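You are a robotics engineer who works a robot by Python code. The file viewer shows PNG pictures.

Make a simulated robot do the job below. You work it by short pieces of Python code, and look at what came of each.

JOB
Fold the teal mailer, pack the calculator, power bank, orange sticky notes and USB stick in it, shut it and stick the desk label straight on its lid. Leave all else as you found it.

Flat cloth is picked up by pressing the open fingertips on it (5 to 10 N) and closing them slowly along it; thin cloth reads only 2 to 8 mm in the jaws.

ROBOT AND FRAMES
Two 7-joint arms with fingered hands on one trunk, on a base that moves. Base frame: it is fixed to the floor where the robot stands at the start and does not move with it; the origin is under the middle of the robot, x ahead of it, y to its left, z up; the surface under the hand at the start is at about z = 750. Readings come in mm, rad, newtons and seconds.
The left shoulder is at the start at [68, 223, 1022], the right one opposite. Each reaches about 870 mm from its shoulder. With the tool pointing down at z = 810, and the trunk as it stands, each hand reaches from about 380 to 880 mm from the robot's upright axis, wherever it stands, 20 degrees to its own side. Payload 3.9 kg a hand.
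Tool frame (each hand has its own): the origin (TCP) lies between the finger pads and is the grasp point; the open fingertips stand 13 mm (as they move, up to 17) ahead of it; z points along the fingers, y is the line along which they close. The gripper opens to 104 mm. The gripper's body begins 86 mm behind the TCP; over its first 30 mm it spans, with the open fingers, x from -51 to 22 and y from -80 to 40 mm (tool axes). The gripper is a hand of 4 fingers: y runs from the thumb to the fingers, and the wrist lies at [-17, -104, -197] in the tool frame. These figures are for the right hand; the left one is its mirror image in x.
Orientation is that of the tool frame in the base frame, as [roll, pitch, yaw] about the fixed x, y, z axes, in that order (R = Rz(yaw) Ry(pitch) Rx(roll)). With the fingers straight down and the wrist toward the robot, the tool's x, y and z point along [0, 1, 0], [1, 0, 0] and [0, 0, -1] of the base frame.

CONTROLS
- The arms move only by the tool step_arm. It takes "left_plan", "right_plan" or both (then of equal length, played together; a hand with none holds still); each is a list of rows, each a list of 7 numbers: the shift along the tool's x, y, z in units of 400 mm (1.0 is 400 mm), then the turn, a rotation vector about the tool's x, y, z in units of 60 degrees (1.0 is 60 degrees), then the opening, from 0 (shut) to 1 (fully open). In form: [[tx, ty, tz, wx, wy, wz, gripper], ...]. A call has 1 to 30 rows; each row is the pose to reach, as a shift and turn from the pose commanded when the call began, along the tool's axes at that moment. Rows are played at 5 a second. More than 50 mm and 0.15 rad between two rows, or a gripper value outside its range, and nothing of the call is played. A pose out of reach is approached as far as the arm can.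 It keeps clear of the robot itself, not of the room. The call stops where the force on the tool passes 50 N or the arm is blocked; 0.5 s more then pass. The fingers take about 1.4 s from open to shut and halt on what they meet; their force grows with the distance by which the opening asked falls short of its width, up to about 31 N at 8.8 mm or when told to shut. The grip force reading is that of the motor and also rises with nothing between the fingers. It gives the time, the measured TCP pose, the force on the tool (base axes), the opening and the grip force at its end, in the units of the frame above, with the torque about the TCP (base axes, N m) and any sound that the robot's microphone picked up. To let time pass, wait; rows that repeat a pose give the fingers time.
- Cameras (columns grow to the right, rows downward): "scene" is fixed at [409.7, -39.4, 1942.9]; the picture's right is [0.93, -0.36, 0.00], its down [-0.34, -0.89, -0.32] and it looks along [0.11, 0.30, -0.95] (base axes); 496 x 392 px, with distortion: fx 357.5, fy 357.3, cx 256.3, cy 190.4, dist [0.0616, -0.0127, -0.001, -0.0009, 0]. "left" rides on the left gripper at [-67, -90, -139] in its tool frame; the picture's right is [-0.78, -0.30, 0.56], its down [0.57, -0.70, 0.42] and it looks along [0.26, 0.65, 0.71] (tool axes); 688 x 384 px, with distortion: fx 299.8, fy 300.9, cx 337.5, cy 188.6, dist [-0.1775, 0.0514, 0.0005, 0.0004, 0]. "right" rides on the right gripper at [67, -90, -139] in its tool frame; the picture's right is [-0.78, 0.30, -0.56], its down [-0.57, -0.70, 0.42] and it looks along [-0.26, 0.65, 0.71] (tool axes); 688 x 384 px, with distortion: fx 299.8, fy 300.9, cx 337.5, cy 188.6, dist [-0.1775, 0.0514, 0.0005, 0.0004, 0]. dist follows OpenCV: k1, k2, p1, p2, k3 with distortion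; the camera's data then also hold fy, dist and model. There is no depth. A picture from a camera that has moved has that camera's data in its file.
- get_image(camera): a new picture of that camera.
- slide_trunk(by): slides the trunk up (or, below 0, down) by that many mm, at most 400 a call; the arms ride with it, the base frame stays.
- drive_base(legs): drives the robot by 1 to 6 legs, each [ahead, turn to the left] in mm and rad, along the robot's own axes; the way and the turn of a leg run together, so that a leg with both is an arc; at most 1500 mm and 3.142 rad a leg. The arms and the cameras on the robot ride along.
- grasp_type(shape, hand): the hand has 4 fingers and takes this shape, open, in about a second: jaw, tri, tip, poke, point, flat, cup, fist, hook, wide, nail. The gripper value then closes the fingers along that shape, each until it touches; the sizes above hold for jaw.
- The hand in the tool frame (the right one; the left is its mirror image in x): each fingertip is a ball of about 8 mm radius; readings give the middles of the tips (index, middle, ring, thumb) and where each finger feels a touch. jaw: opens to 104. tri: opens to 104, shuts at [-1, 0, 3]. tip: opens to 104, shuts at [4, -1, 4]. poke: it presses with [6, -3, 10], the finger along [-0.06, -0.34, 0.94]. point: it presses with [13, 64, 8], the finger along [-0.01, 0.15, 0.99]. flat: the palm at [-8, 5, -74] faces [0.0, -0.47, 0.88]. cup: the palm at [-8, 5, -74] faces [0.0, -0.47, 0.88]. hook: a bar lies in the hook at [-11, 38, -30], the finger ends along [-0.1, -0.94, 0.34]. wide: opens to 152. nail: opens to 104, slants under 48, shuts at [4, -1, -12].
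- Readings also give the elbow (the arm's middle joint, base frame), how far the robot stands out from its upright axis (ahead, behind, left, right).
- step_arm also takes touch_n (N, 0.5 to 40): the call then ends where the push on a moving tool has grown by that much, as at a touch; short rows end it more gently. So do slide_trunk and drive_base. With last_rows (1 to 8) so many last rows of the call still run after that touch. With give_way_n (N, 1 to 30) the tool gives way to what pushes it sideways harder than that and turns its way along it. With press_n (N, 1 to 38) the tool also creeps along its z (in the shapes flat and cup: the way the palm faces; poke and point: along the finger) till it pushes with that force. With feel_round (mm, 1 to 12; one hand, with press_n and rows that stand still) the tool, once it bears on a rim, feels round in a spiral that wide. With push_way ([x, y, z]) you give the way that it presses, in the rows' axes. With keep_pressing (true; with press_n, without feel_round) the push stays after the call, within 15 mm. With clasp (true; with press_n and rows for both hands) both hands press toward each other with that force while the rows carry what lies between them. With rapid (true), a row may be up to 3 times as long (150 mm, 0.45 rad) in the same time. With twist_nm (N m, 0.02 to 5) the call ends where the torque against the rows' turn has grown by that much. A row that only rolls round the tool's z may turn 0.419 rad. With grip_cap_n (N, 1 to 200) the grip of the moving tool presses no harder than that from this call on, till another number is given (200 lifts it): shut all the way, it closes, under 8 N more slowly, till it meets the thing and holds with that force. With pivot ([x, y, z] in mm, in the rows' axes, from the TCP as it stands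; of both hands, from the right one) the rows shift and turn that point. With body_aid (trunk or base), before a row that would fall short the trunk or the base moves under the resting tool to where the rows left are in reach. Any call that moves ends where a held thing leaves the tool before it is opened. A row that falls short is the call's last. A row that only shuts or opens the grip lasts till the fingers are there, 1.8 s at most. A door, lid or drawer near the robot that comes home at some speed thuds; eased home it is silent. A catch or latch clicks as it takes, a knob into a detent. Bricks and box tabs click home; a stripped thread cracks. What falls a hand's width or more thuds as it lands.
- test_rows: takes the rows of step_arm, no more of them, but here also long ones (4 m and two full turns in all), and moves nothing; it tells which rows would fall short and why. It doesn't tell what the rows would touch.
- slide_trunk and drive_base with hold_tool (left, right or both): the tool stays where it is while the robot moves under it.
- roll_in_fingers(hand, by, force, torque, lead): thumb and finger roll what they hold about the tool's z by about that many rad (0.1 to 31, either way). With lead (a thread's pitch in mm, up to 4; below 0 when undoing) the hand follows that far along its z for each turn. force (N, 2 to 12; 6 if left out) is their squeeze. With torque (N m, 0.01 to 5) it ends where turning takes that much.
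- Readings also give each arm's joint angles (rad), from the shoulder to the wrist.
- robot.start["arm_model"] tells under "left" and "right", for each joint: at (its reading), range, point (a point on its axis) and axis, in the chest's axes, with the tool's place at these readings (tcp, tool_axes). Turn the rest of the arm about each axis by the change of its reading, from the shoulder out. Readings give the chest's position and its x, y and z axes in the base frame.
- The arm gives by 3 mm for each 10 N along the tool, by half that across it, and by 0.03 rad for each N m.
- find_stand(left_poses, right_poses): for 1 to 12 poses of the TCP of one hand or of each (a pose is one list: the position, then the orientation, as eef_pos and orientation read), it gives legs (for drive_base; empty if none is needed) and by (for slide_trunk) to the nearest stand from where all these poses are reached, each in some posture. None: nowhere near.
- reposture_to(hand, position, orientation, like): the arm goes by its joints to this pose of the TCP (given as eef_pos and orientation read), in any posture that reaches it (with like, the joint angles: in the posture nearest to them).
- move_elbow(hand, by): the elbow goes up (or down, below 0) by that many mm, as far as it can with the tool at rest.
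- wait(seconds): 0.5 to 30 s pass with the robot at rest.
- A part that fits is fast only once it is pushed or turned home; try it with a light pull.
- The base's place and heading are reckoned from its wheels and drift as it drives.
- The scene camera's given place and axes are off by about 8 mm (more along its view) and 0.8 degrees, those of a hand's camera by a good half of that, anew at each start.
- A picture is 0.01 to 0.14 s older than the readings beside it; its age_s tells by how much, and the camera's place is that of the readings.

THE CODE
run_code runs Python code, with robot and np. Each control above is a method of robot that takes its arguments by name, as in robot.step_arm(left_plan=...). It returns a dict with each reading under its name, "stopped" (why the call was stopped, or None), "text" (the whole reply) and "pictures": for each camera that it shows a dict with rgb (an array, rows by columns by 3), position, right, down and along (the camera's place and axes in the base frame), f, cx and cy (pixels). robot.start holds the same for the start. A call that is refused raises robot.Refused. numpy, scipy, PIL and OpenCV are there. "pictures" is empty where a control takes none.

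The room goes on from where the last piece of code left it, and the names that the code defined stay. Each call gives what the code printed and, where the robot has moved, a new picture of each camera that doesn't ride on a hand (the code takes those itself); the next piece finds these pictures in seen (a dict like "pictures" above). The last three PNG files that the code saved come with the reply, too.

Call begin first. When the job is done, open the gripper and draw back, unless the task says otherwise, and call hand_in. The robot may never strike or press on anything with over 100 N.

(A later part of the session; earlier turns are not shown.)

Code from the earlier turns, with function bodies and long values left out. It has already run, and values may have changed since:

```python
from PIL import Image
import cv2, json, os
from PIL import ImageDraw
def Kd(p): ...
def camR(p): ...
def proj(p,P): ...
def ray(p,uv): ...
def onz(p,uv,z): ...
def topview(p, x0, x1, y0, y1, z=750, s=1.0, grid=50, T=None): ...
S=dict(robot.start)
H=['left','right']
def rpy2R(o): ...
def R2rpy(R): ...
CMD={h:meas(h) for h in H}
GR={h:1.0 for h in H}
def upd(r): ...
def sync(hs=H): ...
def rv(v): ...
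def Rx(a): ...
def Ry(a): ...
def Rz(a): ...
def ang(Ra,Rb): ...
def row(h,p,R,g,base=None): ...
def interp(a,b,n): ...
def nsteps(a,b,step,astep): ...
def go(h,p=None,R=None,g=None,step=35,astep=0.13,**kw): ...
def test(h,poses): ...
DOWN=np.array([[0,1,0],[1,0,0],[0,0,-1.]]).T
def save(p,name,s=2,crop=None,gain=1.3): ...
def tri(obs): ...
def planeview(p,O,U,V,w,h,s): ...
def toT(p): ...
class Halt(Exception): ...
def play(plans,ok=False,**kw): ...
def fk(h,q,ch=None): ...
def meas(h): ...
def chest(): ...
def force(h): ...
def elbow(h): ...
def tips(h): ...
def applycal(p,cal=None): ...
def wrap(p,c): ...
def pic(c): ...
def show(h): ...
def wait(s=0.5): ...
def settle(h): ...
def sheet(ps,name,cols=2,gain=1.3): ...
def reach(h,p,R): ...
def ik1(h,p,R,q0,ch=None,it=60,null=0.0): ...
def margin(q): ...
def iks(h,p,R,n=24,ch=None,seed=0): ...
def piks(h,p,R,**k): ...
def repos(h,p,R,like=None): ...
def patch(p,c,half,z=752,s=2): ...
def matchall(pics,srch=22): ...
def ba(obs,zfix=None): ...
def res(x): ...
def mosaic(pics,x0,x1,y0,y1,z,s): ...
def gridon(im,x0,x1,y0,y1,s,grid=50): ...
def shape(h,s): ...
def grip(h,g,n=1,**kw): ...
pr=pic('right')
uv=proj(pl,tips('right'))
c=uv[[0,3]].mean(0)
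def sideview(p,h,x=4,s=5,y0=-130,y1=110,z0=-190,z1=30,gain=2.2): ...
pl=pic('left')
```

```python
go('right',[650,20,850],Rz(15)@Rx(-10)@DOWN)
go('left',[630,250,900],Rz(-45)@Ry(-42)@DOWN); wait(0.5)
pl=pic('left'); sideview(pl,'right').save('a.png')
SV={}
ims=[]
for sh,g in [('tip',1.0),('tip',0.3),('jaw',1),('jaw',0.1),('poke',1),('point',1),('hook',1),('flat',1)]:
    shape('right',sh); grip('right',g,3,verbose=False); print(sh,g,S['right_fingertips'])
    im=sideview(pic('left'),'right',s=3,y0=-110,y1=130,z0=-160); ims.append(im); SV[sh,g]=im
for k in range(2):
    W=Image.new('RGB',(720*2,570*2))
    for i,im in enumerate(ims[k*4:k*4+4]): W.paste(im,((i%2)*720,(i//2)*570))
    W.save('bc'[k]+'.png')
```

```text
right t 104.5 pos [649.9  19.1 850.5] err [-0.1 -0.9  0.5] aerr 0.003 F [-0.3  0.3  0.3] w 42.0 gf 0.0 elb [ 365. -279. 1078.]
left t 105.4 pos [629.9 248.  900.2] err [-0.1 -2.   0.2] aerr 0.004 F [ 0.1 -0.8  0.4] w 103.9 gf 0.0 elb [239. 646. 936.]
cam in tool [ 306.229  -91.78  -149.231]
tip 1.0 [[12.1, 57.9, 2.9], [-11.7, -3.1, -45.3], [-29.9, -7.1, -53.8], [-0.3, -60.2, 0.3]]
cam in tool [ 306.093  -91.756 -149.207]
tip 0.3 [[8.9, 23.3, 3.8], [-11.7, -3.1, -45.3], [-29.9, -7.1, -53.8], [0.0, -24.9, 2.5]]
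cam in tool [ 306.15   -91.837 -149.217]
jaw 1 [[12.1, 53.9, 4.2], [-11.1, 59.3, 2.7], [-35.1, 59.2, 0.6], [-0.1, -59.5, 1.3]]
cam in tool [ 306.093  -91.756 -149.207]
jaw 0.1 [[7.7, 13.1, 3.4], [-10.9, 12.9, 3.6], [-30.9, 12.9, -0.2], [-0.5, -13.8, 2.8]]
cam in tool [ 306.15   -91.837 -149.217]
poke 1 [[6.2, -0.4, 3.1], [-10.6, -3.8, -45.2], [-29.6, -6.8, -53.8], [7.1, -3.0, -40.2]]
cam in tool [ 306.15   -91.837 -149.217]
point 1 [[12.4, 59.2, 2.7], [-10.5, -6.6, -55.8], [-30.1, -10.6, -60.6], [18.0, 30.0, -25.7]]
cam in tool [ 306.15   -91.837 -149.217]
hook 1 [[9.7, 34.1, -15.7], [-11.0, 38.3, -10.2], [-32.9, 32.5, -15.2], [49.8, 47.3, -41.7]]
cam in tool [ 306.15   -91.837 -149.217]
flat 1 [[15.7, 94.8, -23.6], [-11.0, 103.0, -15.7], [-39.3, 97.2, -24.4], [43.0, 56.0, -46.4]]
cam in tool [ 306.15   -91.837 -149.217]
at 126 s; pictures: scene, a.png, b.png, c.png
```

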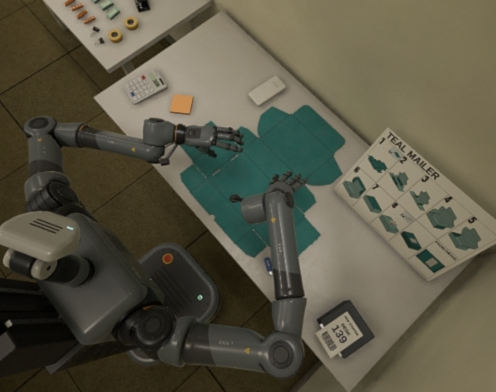

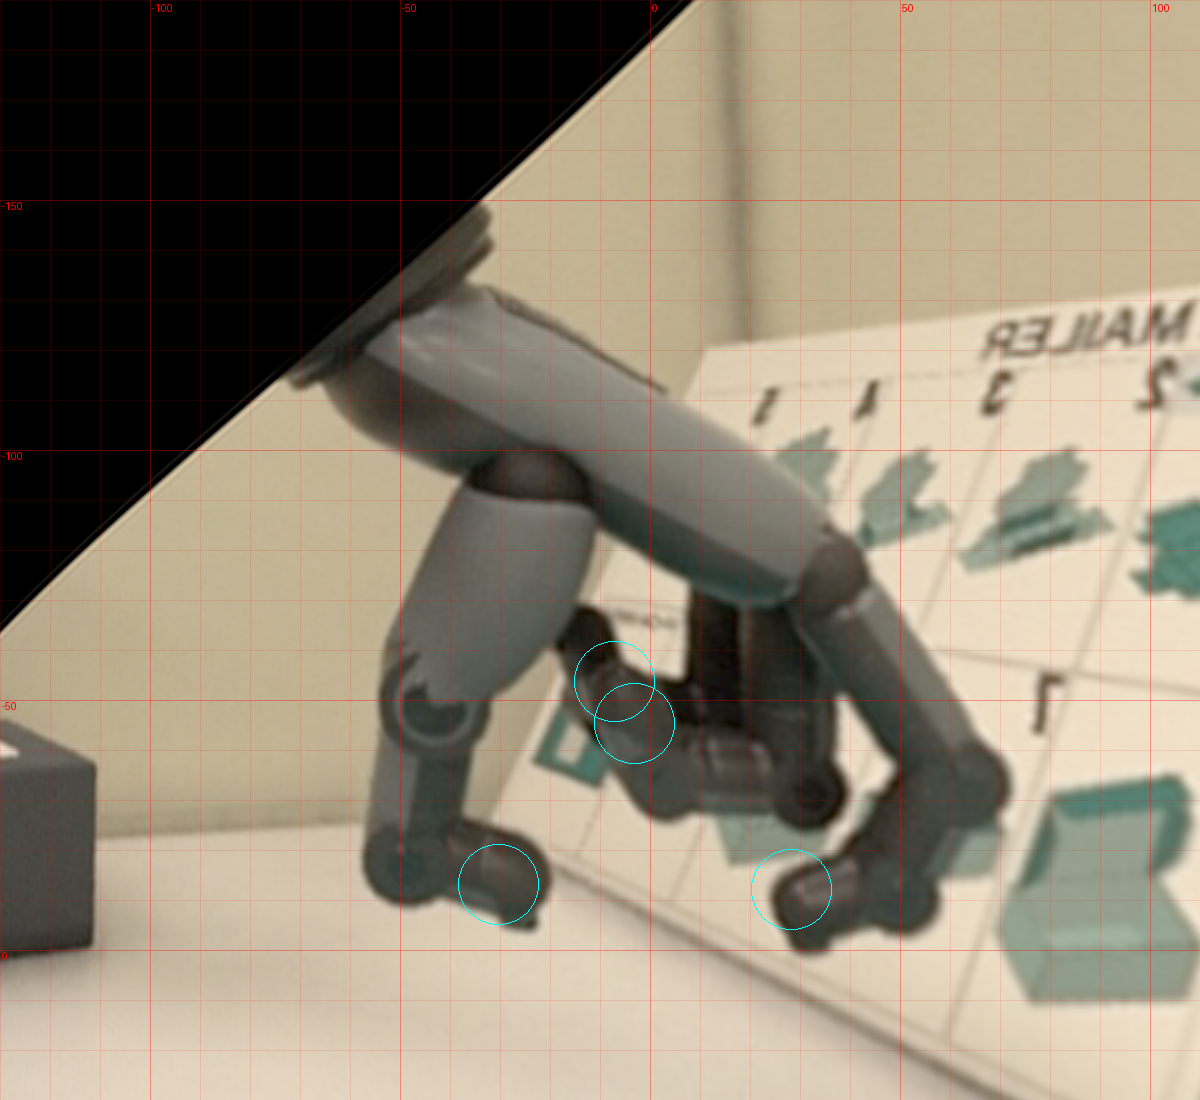

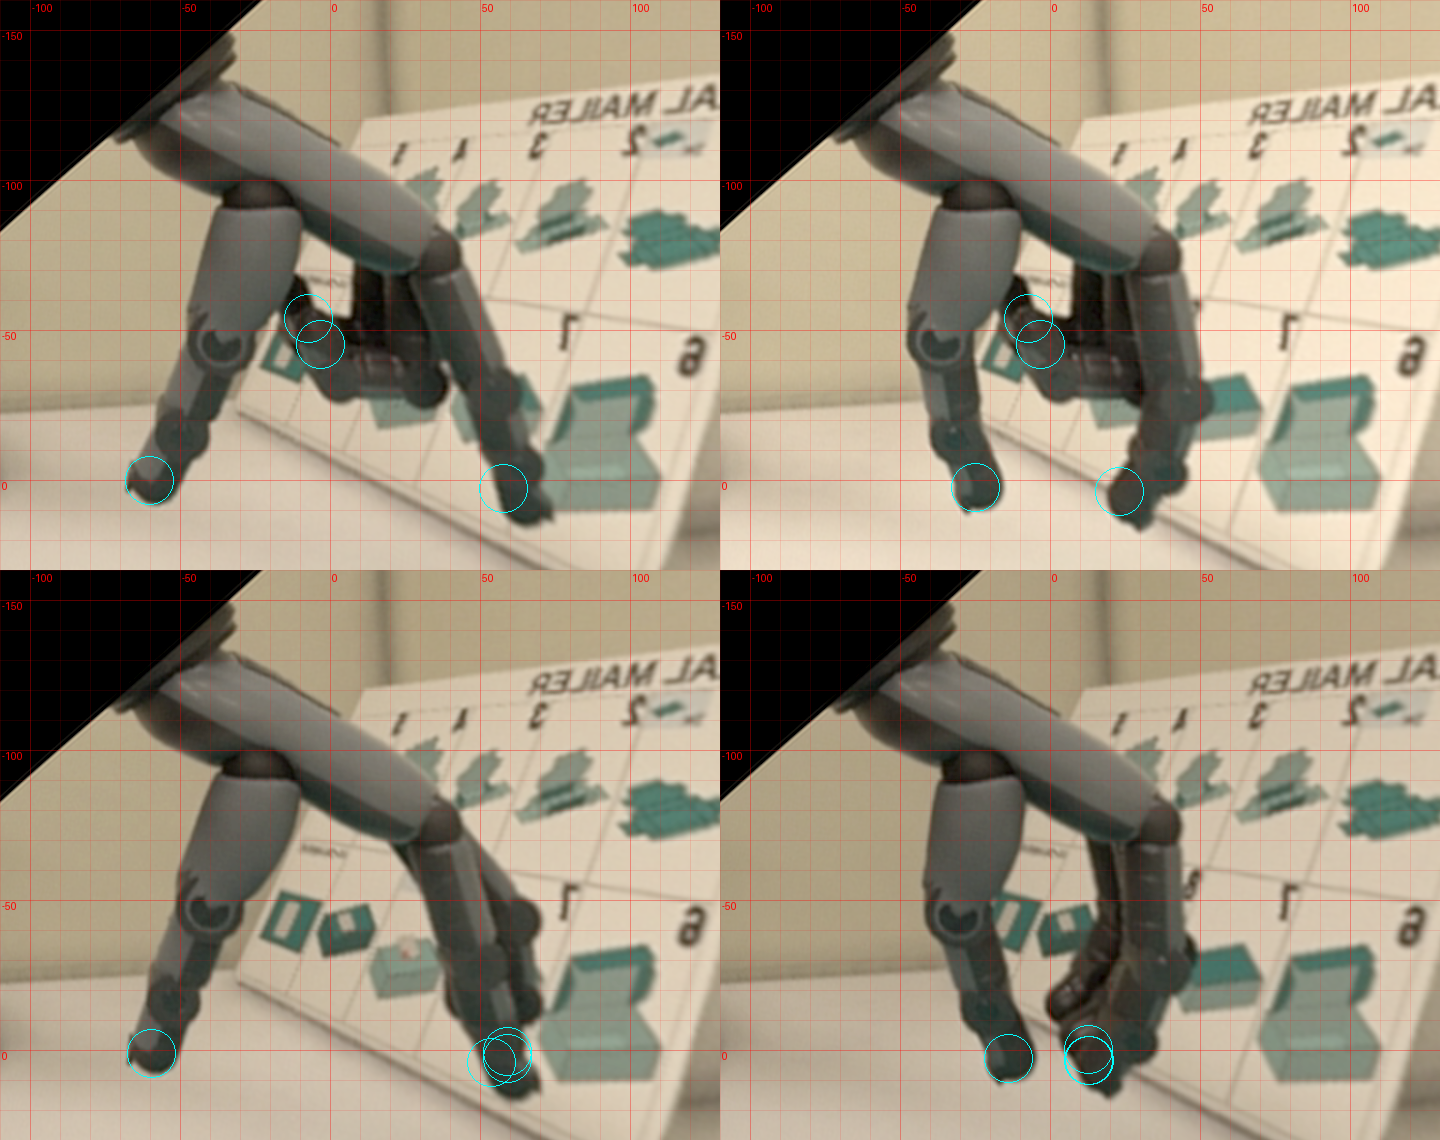

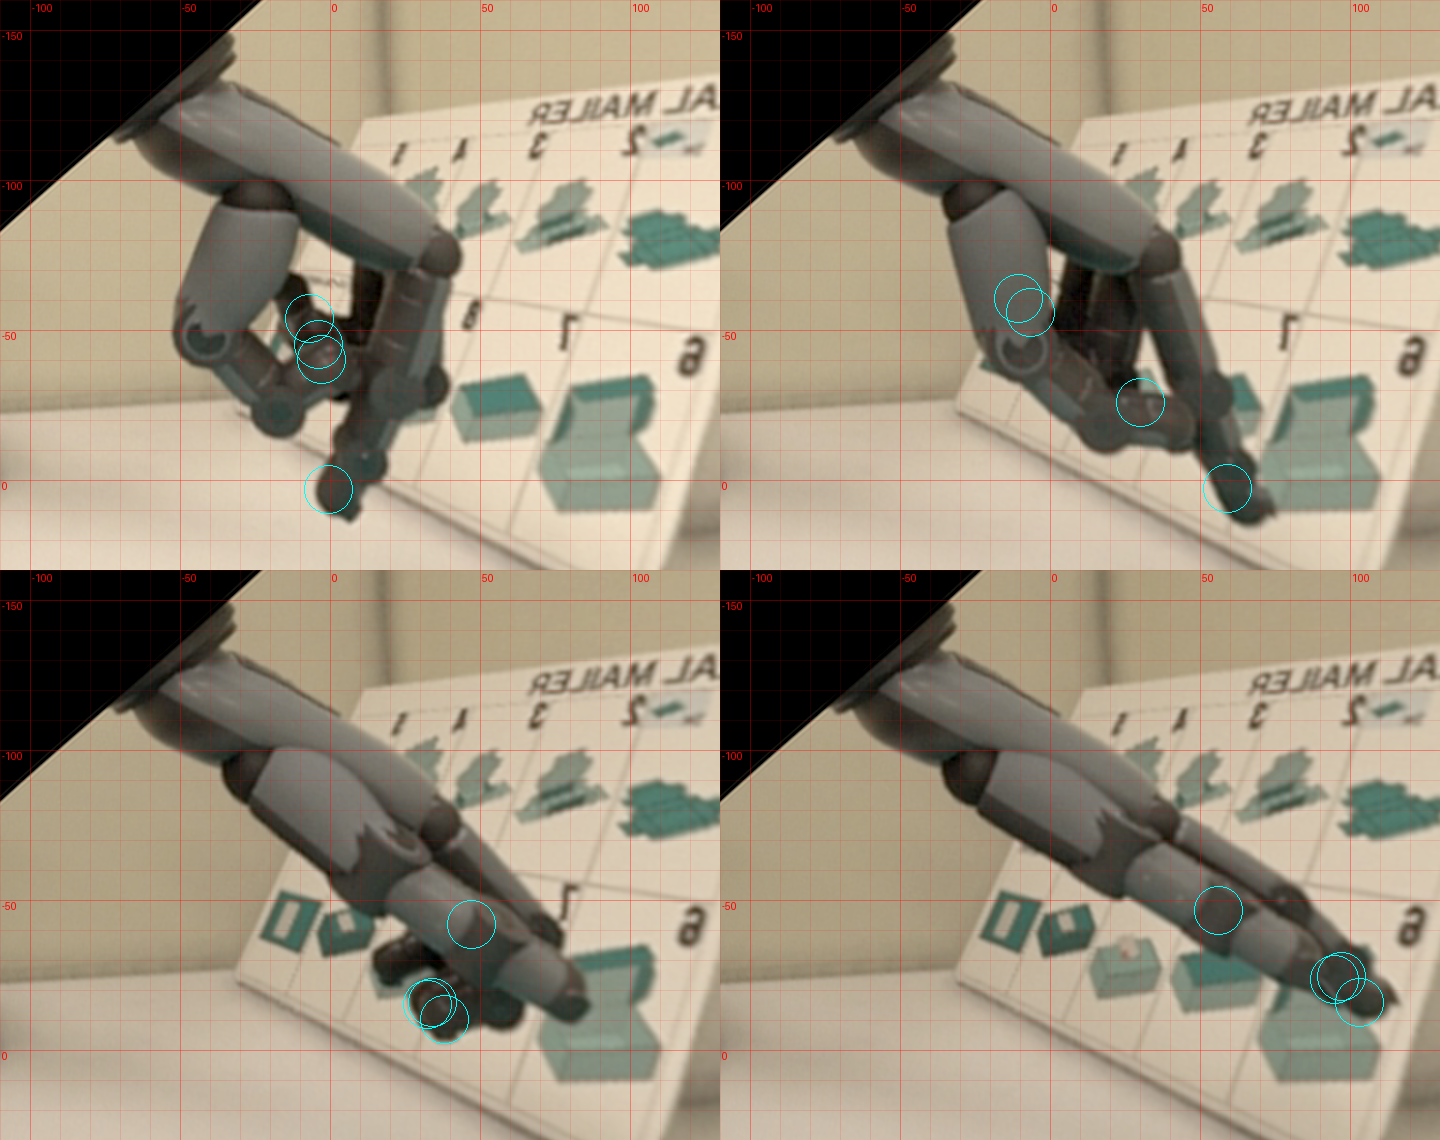

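```python
shape('right','nail'); grip('right',0.44,3,verbose=False)
go('right',[540,-60,900],DOWN)
RL=Rz(-75)@DOWN
o=piks('left',[640,210,765],RL)
print(S['left_joint angles'])
go('left',[640,210,830],RL,g=0.75); wait(0.5)
print(S['left_joint angles'],tips('left'))
def touch(h,d,n=3.0,step=2.0,**kw):
    d=np.array(d,float); k=int(np.ceil(np.linalg.norm(d)/step)); k=min(k,30)
    p,R=CMD[h]
    r=play({h:[(p+d*i/k,R,GR[h]) for i in range(1,k+1)]},touch_n=n,**kw)
    return r
go('left',[640,210,780])
r=touch('left',[0,0,-22],n=3,step=1.5); print(r['text']); print(tips('left'))
```

```text
right t 130.5 pos [540.2 -59.2 898.8] err [ 0.2  0.8 -1.2] aerr 0.005 F [ 0.2 -0.3  0.1] w 45.4 gf 0.0 elb [ 215. -336. 1127.]
[ 1.47  1.03 -1.7   1.53 -0.86  0.68  2.2 ] m 0.80 elb [ 399.  549. 1063.] wr [629. 315. 962.]
[ 0.77  0.75 -0.69  1.85  1.34 -1.25 -0.36] m 0.67 elb [364. 537. 892.] wr [629. 315. 962.]
[ 0.85  0.79 -0.74  1.46 -1.6   1.18  2.41] m 0.60 elb [375. 539. 913.] wr [629. 315. 962.]
[ 2.23  0.53 -2.57  1.54 -2.56 -0.57 -1.64] m 0.00 elb [ 406.  376. 1217.] wr [629. 315. 962.]
[0.358, 1.257, -0.567, 2.32, 0.565, -0.298, 0.672]
left t 132.3 pos [640.  210.  830.6] err [-0.  -0.   0.6] aerr 0.003 F [-0.8  0.1  0.5] w 79.4 gf 0.1 elb [ 387.  568. 1048.]
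[1.314, 1.082, -1.196, 1.892, 1.789, -0.922, -0.316] [[641.891 163.417 824.783]
 [661.696 167.551 826.562]
 [684.332 173.886 830.539]
 [627.721 256.296 828.028]]
left t 133.7 pos [640.6 208.3 780.8] err [ 0.6 -1.7  0.8] aerr 0.002 F [-0.5  0.7  0.6] w 79.0 gf 0.0 elb [ 386.  564. 1030.]
STOPPED: stopped in row 13 (left hand): the force on the tool changed by as much as was asked; the commanded pose now lies on the row's line, as far along as the tool got
left t 136.7 pos [639.2 210.6 765.7] err [0. 0. 0.] aerr 0.000 F [-0.3 -0.1  0.7] w 78.6 gf 0.1 elb [ 387.  566. 1020.]
t: 136.7
left_eef_pos: [525.0, 421.1, 765.7]
left_orientation: [3.14, 0.002, 0.62]
left_wrist_force: [-0.2, -0.2, 0.7]
left_ft_torque: [-0.04, -0.03, -0.01]
left_grip_width: 78.6
left_gripper_force: 0.1
left_shape: jaw
left_fingertips: [[-10.0, 45.7, 3.8], [11.3, 45.3, 4.0], [33.3, 46.7, 0.5], [-0.2, -47.5, 3.1]]
left_touch: [-, [11.4, 46.6, 13.2], -, -]
left_joint angles: [1.243, 1.042, -1.278, 1.871, 1.705, -0.817, -0.34]
left_elbow: [163.9, 665.4, 1019.5]
right_eef_pos: [528.1, 133.1, 898.2]
right_orientation: [3.139, 0.001, 1.927]
right_wrist_force: [-0.5, 0.0, 0.2]
right_ft_torque: [0.0, 0.0, -0.02]
right_grip_width: 45.4
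right_gripper_force: 0.1
right_shape: nail
right_fingertips: [[9.9, 29.6, -12.4], [-10.8, -2.9, -46.2], [-30.2, -6.4, -53.6], [0.7, -31.5, -13.1]]
right_joint angles: [1.311, 1.848, -1.08, 2.292, -1.707, 1.107, -2.222]
right_elbow: [315.5, -238.9, 1122.5]
left joints allow a turn about the tool's z of: [2.793, -2.967]
trunk travel left (down, up): [-473.0, 467.0]
robot x, y, heading: [19.1, 175.1, 0.374]
stands out: [619.0, 236.0, 474.0, 570.0]
chest position: [23.1, 175.3, 1020.8]
chest axes: [[0.9308, 0.3656, 0.0], [-0.3656, 0.9308, 0.0], [0.0, 0.0, 1.0]]
stops so far: 2
stopped in row 13 (left hand): the force on the tool changed by as much as was asked; the commanded pose now lies on the row's line, as far along as the tool got
[[641.407 163.836 761.993]
 [661.875 169.743 761.75 ]
 [683.492 174.101 765.208]
 [626.715 256.392 762.525]]
at 137 s; pictures: scene
```

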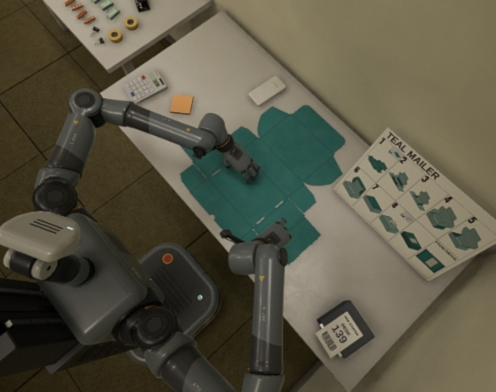

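```python
def hold(h,n=10,rows=6,**kw):
    r=grip(h,GR[h],rows,press_n=n,keep_pressing=True,verbose=False,**kw); sync([h]); show(h); print('  touch',S.get(h+'_touch')); return r
def upd(r):
    for h in H: S.pop(h+'_touch',None)
    for k,v in r.items():
        if k not in('pictures',): S[k]=v
    for line in r['text'].split('\n'):
        if 'sound' in line or 'hear' in line or 'click' in line: print('>>',line)
    return r
r=hold('left',10); print(r['text'][-400:])
NT={'right':np.array([0.7,-25,-4.]),'left':np.array([-0.7,-25,-4.])}   # thumb nail tip in tool frame at g=.44
RN=Ry(-5)@DOWN
def at(pt,R,off): return np.array(pt,float)-R@off
go('right',at([456,70,775],RN,NT['right']),RN); wait(0.5); show('right')
print(S['right_joint angles'])
r=touch('right',[0,0,-30],n=2,step=1.2); print(S.get('right_touch')); p,R=meas('right'); print(p+R@NT['right'])
save(pic('right'),'a.png',2,gain=1.5); save(pic('left'),'b.png',2,gain=1.5)
```

```text
left t 138.2 pos [639.8 209.2 765.2] err [0. 0. 0.] aerr 0.000 F [-1.2  2.7 10. ] w 77.6 gf 0.0 elb [ 388.  565. 1019.]
  touch [None, [10.1, 46.3, 11.5], None, [-4.0, -55.3, 10.7]]
, -1.707, 1.107, -2.222]
right_elbow: [315.5, -238.9, 1122.5]
left joints allow a turn about the tool's z of: [2.793, -2.967]
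trunk travel left (down, up): [-473.0, 467.0]
robot x, y, heading: [19.1, 175.1, 0.376]
stands out: [619.0, 236.0, 474.0, 570.0]
chest position: [20.6, 174.1, 1019.9]
chest axes: [[0.9307, 0.3657, 0.0012], [-0.3657, 0.9307, -0.0001], [-0.0011, -0.0003, 1.0]]
stops so far: 2
right t 140.0 pos [481.6  69.7 772.7] err [ 0.4  0.4 -0.5] aerr 0.006 F [-0.6  0.1  0.3] w 45.5 gf 0.0 elb [ 368. -278. 1034.]
right t 140.5 pos [481.3  69.5 773.2] err [0.1 0.2 0. ] aerr 0.005 F [ 0.7 -0.2  0.4] w 45.5 gf 0.1 elb [ 367. -283. 1038.]
[1.194, 1.216, -1.222, 2.487, -2.395, 1.482, -1.532]
STOPPED: stopped in row 22 (right hand): the force on the tool changed by as much as was asked; the commanded pose now lies on the row's line, as far along as the tool got
right t 145.5 pos [482.8  69.4 748.8] err [0. 0. 0.] aerr 0.000 F [0.7 0.4 1.5] w 45.5 gf 0.0 elb [ 367. -280. 1026.]
[None, None, None, [2.2, -31.4, -3.7]]
[457.542  70.241 750.697]
at 146 s; pictures: scene, a.png, b.png
```

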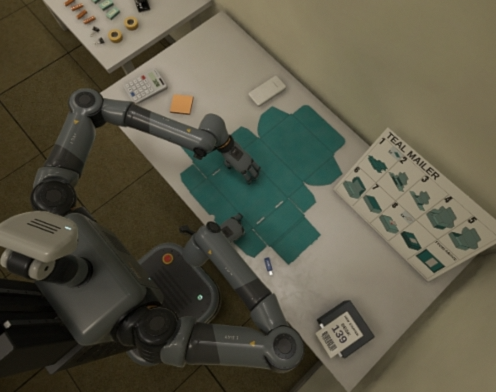

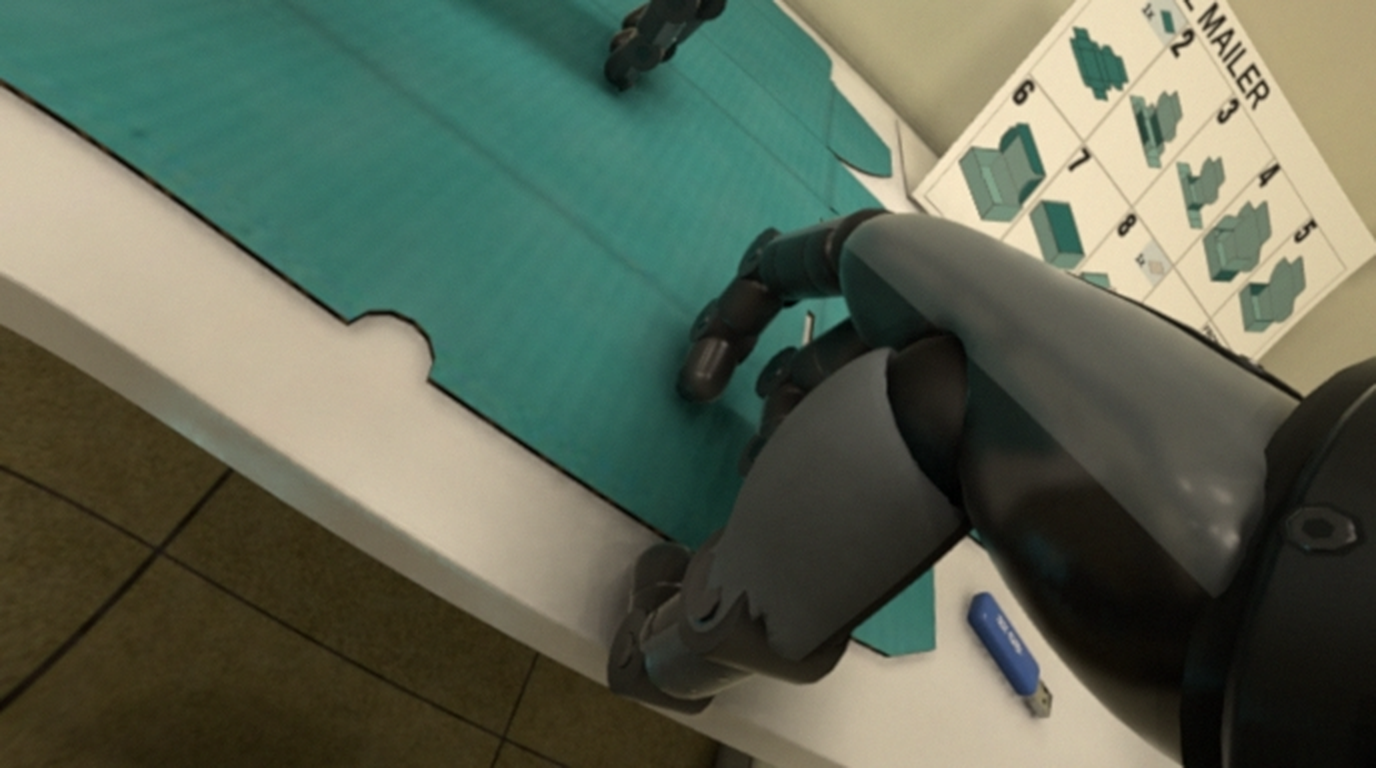

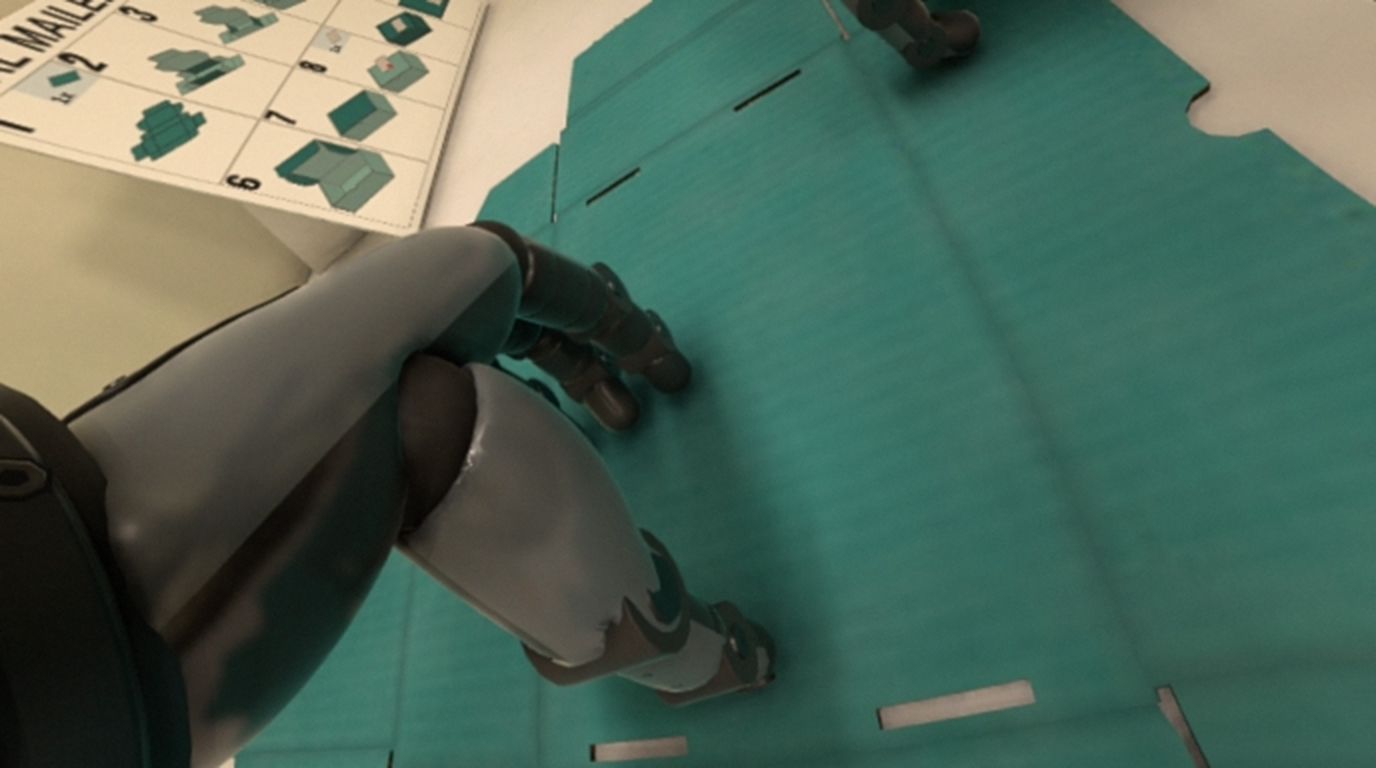

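```python
def rel(h,d,R=None,g=None,**kw): return go(h,CMD[h][0]+np.array(d,float),R,g,**kw)
def brief(h,off=None):
    p,R=meas(h); print('  ',(p+(R@off if off is not None else 0)).round(1),'F',force(h).round(1),'tips',S[h+'_fingertips'][0],S[h+'_fingertips'][3],'touch',S.get(h+'_touch'))
def stepto(h,p,R=None,n=3,**kw):
    return play({h:[(np.array(p,float),CMD[h][1] if R is None else R,GR[h])]*n},verbose=False,**kw)
for d in [[0,0,-0.5],[3,0,0],[3,0,0],[2,0,0],[2,0,0],[2,0,0],[2,0,0]]:
    stepto('right',CMD['right'][0]+d); brief('right',NT['right'])
    if force('right')[0]<-6: break
print(force('left'))
save(pic('right'),'a.png',2,gain=1.5)
```

```text
[457.5  69.3 749.1] F [-0.5 -0.3  3.2] tips [9.9, 29.6, -12.4] [0.1, -32.7, -13.4] touch [None, None, None, [3.0, -32.4, -4.7]]
   [460.1  69.9 749.9] F [-2.5 -0.1  4.5] tips [9.9, 29.6, -12.4] [0.1, -32.7, -13.4] touch [None, None, None, [2.8, -31.0, -4.5]]
   [462.6  72.1 749.8] F [-0.6 -1.5  5. ] tips [9.9, 29.6, -12.4] [1.6, -31.8, -13.3] touch [None, None, None, [2.1, -30.7, -4.1]]
   [464.2  70.5 749.9] F [-2.8  0.4  4.4] tips [9.9, 29.6, -12.4] [1.6, -31.8, -13.3] touch [None, None, None, [1.5, -31.9, -4.8]]
   [465.1  70.8 750.5] F [-4.4  1.1  6.5] tips [9.9, 29.6, -12.4] [1.6, -31.8, -13.3] touch [None, None, None, [0.7, -28.0, -4.4]]
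   [467.6  70.3 750.9] F [-5.5  0.4  6.6] tips [9.9, 29.6, -12.4] [0.1, -31.4, -12.8] touch [None, None, None, [0.9, -28.8, -3.4]]
   [469.8  69.9 750. ] F [-4.6 -1.7  5. ] tips [9.9, 29.6, -12.4] [0.1, -31.4, -12.8] touch [None, None, None, [0.3, -28.6, -3.7]]
[ 1.018  0.153 10.1  ]
at 152 s; pictures: scene, a.png
```

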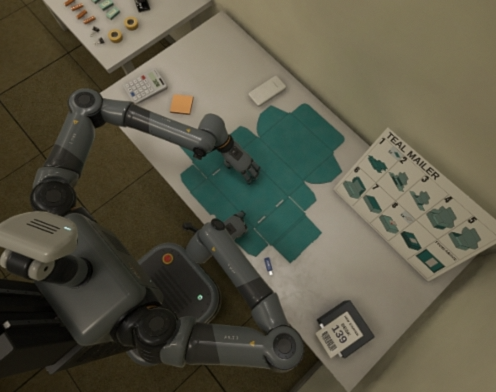

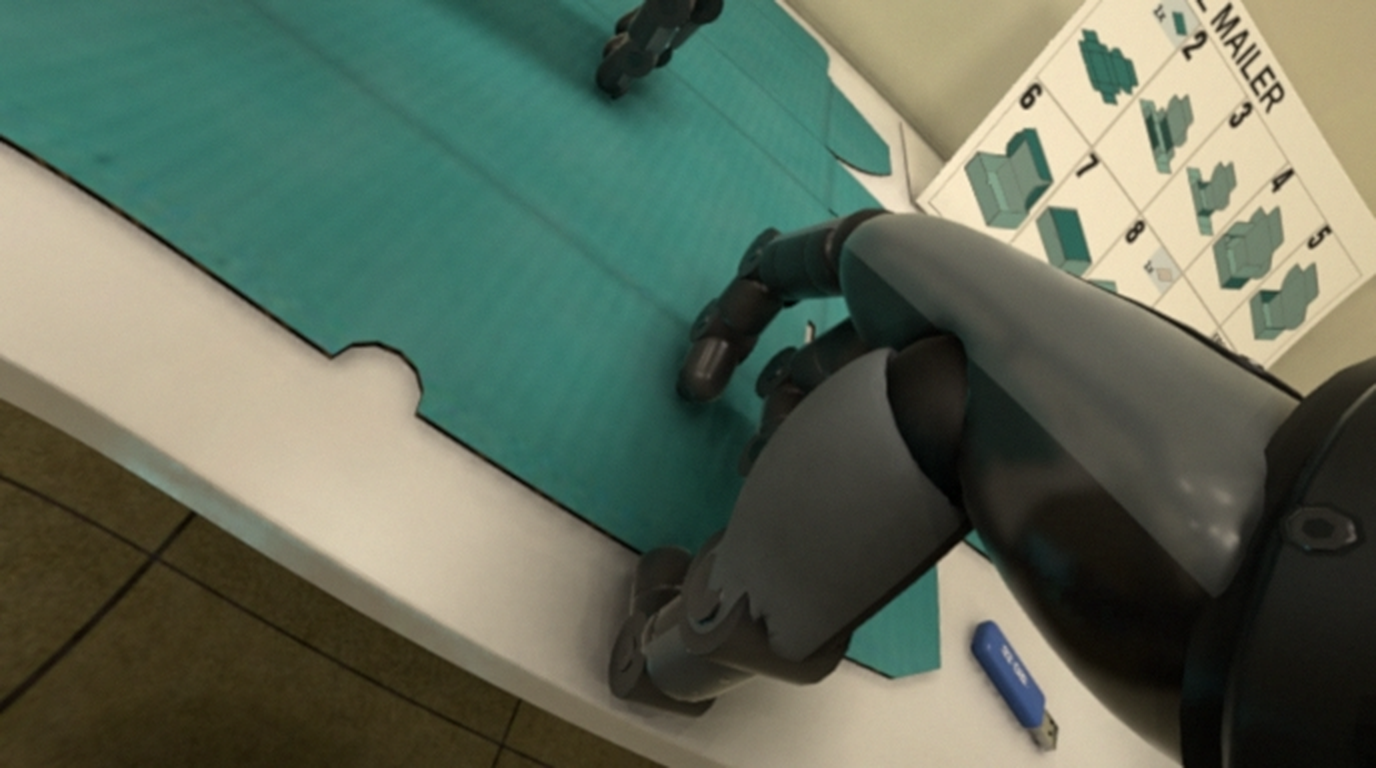

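```python
PAN={}
def addp(n,par,h0,ax,poly): PAN[n]=dict(par=par,h0=np.array(h0+[0.]) if h0 else None,ax=np.array(ax+[0.]) if ax else None,poly=np.c_[np.array(poly,float),np.zeros(len(poly))])
addp('base',None,None,None,[(-81.5,-125),(81.5,-125),(81.5,125),(-81.5,125)])
addp('front','base',[-81.5,0],[0,1],[(-81.5,-122),(-81.5,122),(-162.5,122),(-162.5,11),(-155,8),(-152,0),(-155,-8),(-162.5,-11),(-162.5,-122)])
addp('back','base',[81.5,0],[0,-1],[(81.5,-122),(81.5,122),(162,122),(162,-122)])
addp('lid','back',[162,0],[0,-1],[(162,-114),(162,114),(321,114),(321,-114)])
addp('tuck','lid',[321,0],[0,-1],[(321,-109.5),(321,109.5),(376,109.5),(390,104),(396.5,90),(396.5,-90),(390,-104),(376,-109.5)])
for s,n in [(1,'L'),(-1,'R')]:
    f=lambda pl,a=1:[(a*u,s*v) for u,v in pl]
    ear=[(84,122),(84,195),(88,199.5),(145,199.5),(157,174),(160,122)]
    addp('earF'+n,'front',[0,s*122],[s,0],f(ear,-1)); addp('earB'+n,'back',[0,s*122],[s,0],f(ear))
    addp('side'+n,'base',[0,s*125],[s,0],f([(-83,125),(83,125),(83,207),(-83,207)]))
    addp('strip'+n,'side'+n,[0,s*207],[s,0],f([(-78,207),(78,207),(78,214),(-78,214)]))
    addp('inner'+n,'strip'+n,[0,s*214],[s,0],f([(-78,214),(78,214),(76,292),(-76,292)]))
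    addp('dust'+n,'lid',[0,s*114],[s,0],f([(164,114),(166,126),(172,138),(183,151),(200,165),(233,185.5),(290,185.5),(314,114)]))
BX=dict(x=628.3,y=152.8,yaw=0.35,z=752.5,**{n:0. for n in PAN if n!='base'})
def ptf(n,B=None):
    B=B or BX
    if n=='base': return Rz(B['yaw'])@Ry(B.get('pitch',0))@Rx(B.get('roll',0)),np.array([B['x'],B['y'],B['z']])
    P=PAN[n]; R,t=ptf(P['par'],B); Ri=rv(P['ax']*np.radians(B[n]))
    return R@Ri, R@(P['h0']-Ri@P['h0'])+t
def bp(n,u,v,w=0,B=None,**k):
    B=dict(B or BX,**k); R,t=ptf(n,B); return R@np.array([u,v,w],float)+t
def ppoly(n,B=None,sub=15):
    R,t=ptf(n,B); q=PAN[n]['poly']; out=[]
    for a,b in zip(q,np.roll(q,-1,0)):
        k=max(1,int(np.linalg.norm(b-a)/sub)); out+= [a+(b-a)*i/k for i in range(k)]
    return np.array(out)@R.T+t
def overlay(p,name=None,s=2,B=None,gain=1.4,pts=None,only=None,crop=None):
    a=np.clip(p['rgb']*gain,0,255).astype(np.uint8); a=cv2.resize(a,None,fx=s,fy=s,interpolation=cv2.INTER_CUBIC)
    b=a.copy()
    for i,n in enumerate(PAN):
        if only is not None and n not in only: continue
        uv=(proj(p,ppoly(n,B))+0.5)*s-0.5
        col=(255,255,0) if n[:3] in('ear','dus') else (255,0,255) if n[:3] in('sid','str','inn') else (255,60,0)
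        for x,y in zip(uv,np.roll(uv,-1,0)):
            if np.isfinite(x).all() and np.isfinite(y).all(): cv2.line(b,tuple((x*16).astype(int)),tuple((y*16).astype(int)),col,1,cv2.LINE_AA,4)
    if pts is not None:
        for x in (proj(p,np.array(pts,float).reshape(-1,3))+0.5)*s-0.5:
            if np.isfinite(x).all(): cv2.circle(b,tuple(x.astype(int)),4,(0,255,255),1,cv2.LINE_AA)
    im=Image.fromarray((0.35*a+0.65*b).astype(np.uint8))
    if crop: im=im.crop([c*s for c in crop])
    if name: im.save(name)
    return im
SC=(140,60,380,300)
def look(raw=False):
    global pl,pr,ps
    pl,pr,ps=pic('left'),pic('right'),pic('scene')
    o=[] if raw else None
    overlay(pr,'a.png',only=o); overlay(pl,'b.png',only=o); overlay(ps,'c.png',s=4,crop=SC,only=o)
look()
```

```text
at 152 s; pictures: a.png, b.png, c.png
```

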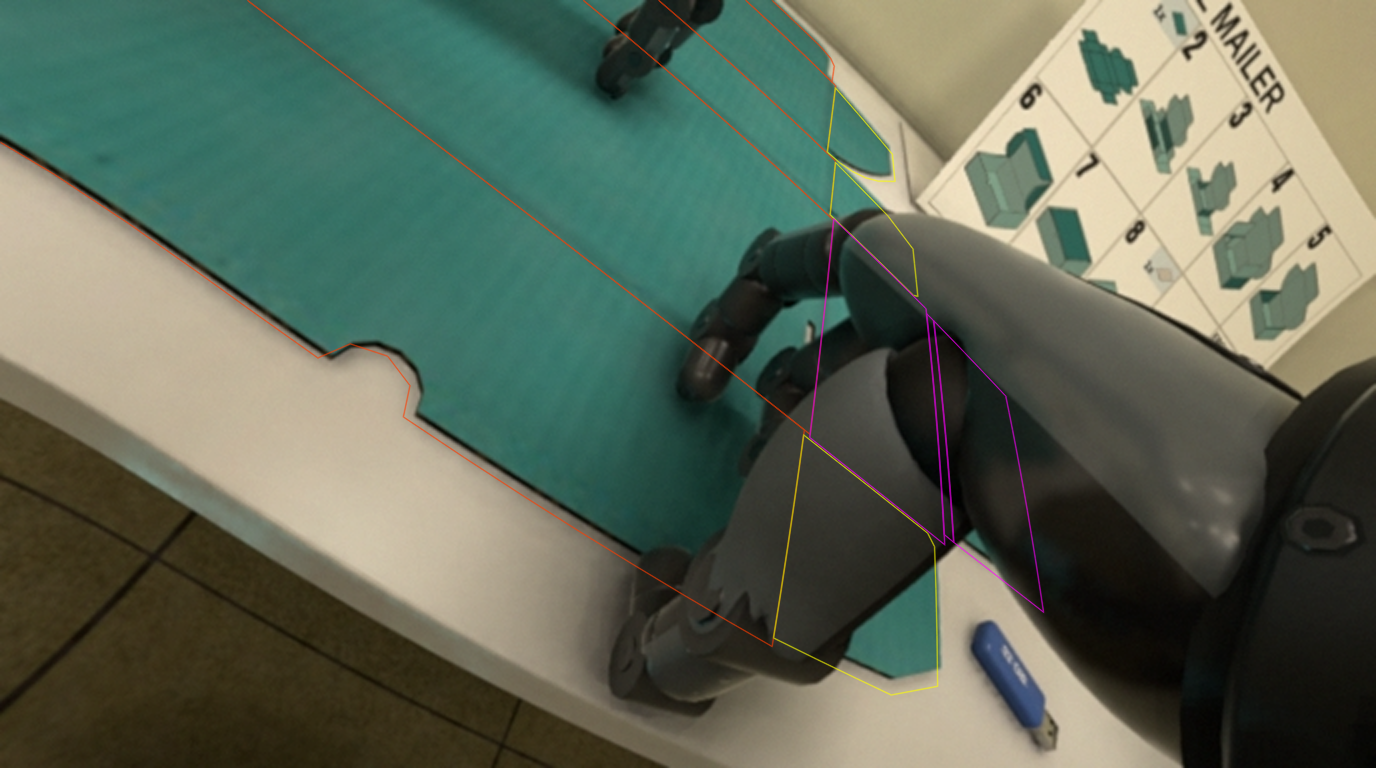

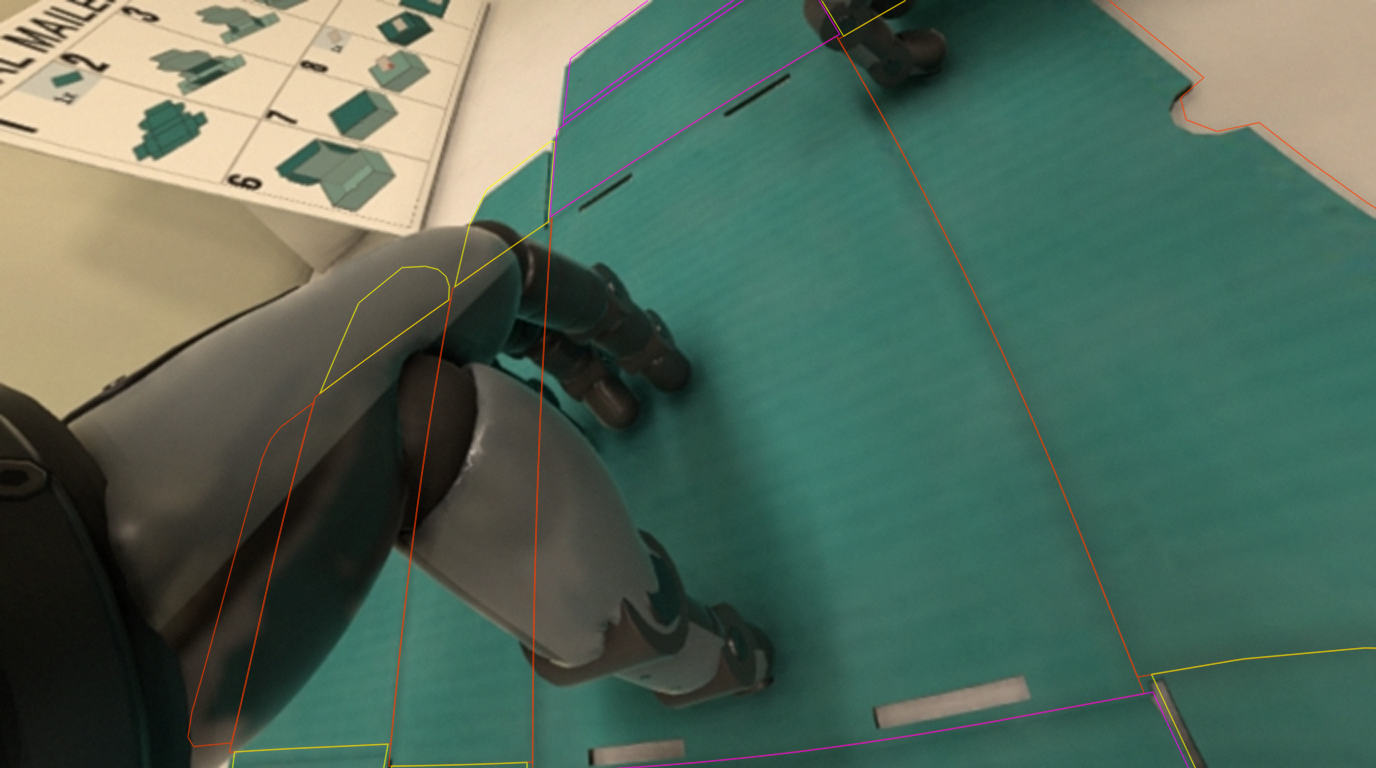

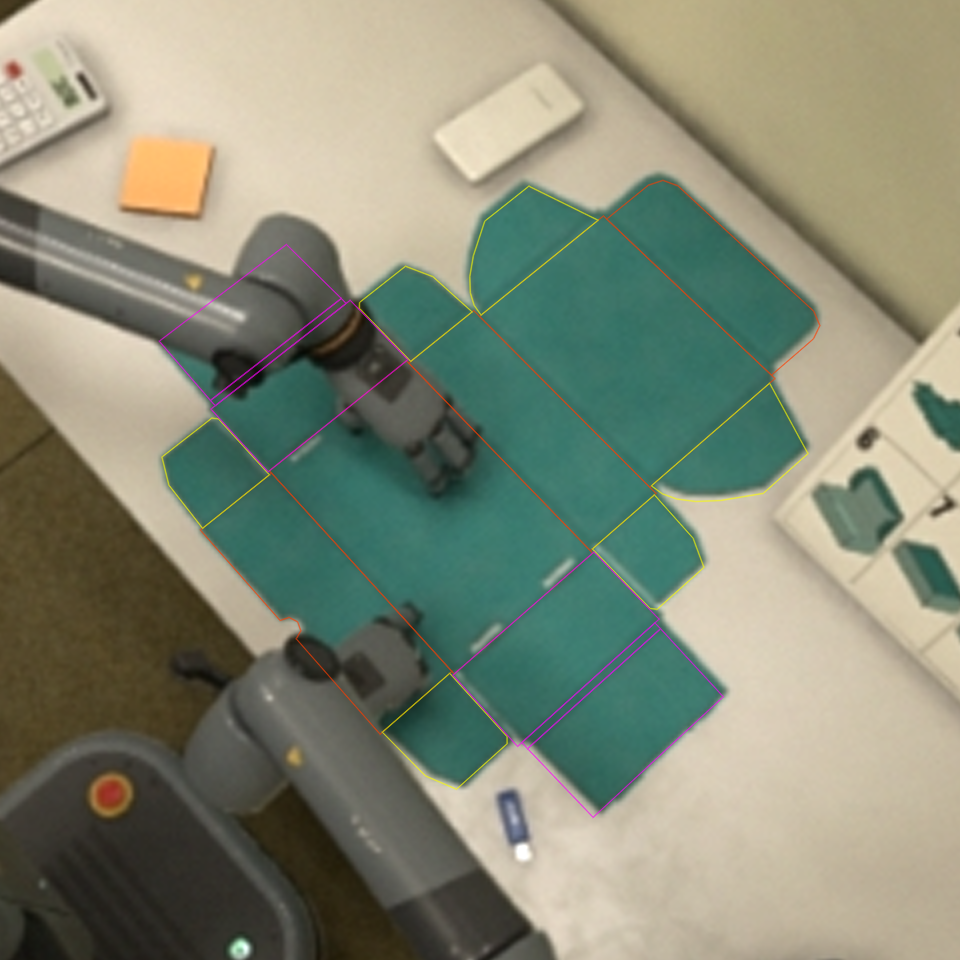

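```python
BX.update(x=630,y=152.5,yaw=1.3)
p0=CMD['right'][0].copy()
for th in [2,4,7,11,16]:
    a=np.radians(th); stepto('right',p0+[79*(1-np.cos(a)),0,79*np.sin(a)]); brief('right',NT['right'])
look()
```

```text
[471.2  69.5 750.5] F [-4.  -1.6  0.7] tips [9.9, 29.6, -12.4] [0.1, -31.4, -12.8] touch [None, None, None, [-2.9, -24.4, -4.6]]
   [471.2  69.9 751.3] F [-3.6 -1.3  0.4] tips [9.9, 29.6, -12.4] [1.2, -32.3, -13.1] touch [None, None, None, [-4.3, -25.4, -4.7]]
   [471.1  69.6 756.8] F [-3.8 -0.4 -0.3] tips [9.9, 29.6, -12.4] [0.4, -31.1, -12.5] touch [None, None, None, [-3.7, -25.5, -5.4]]
   [474.6  70.2 762.7] F [-0.   0.2  0.6] tips [9.9, 29.6, -12.4] [0.4, -31.1, -12.5] touch None
   [476.6  70.4 768.1] F [-1.   0.8  0. ] tips [9.9, 29.6, -12.4] [0.4, -31.1, -12.5] touch None
at 156 s; pictures: scene, a.png, b.png, c.png
```

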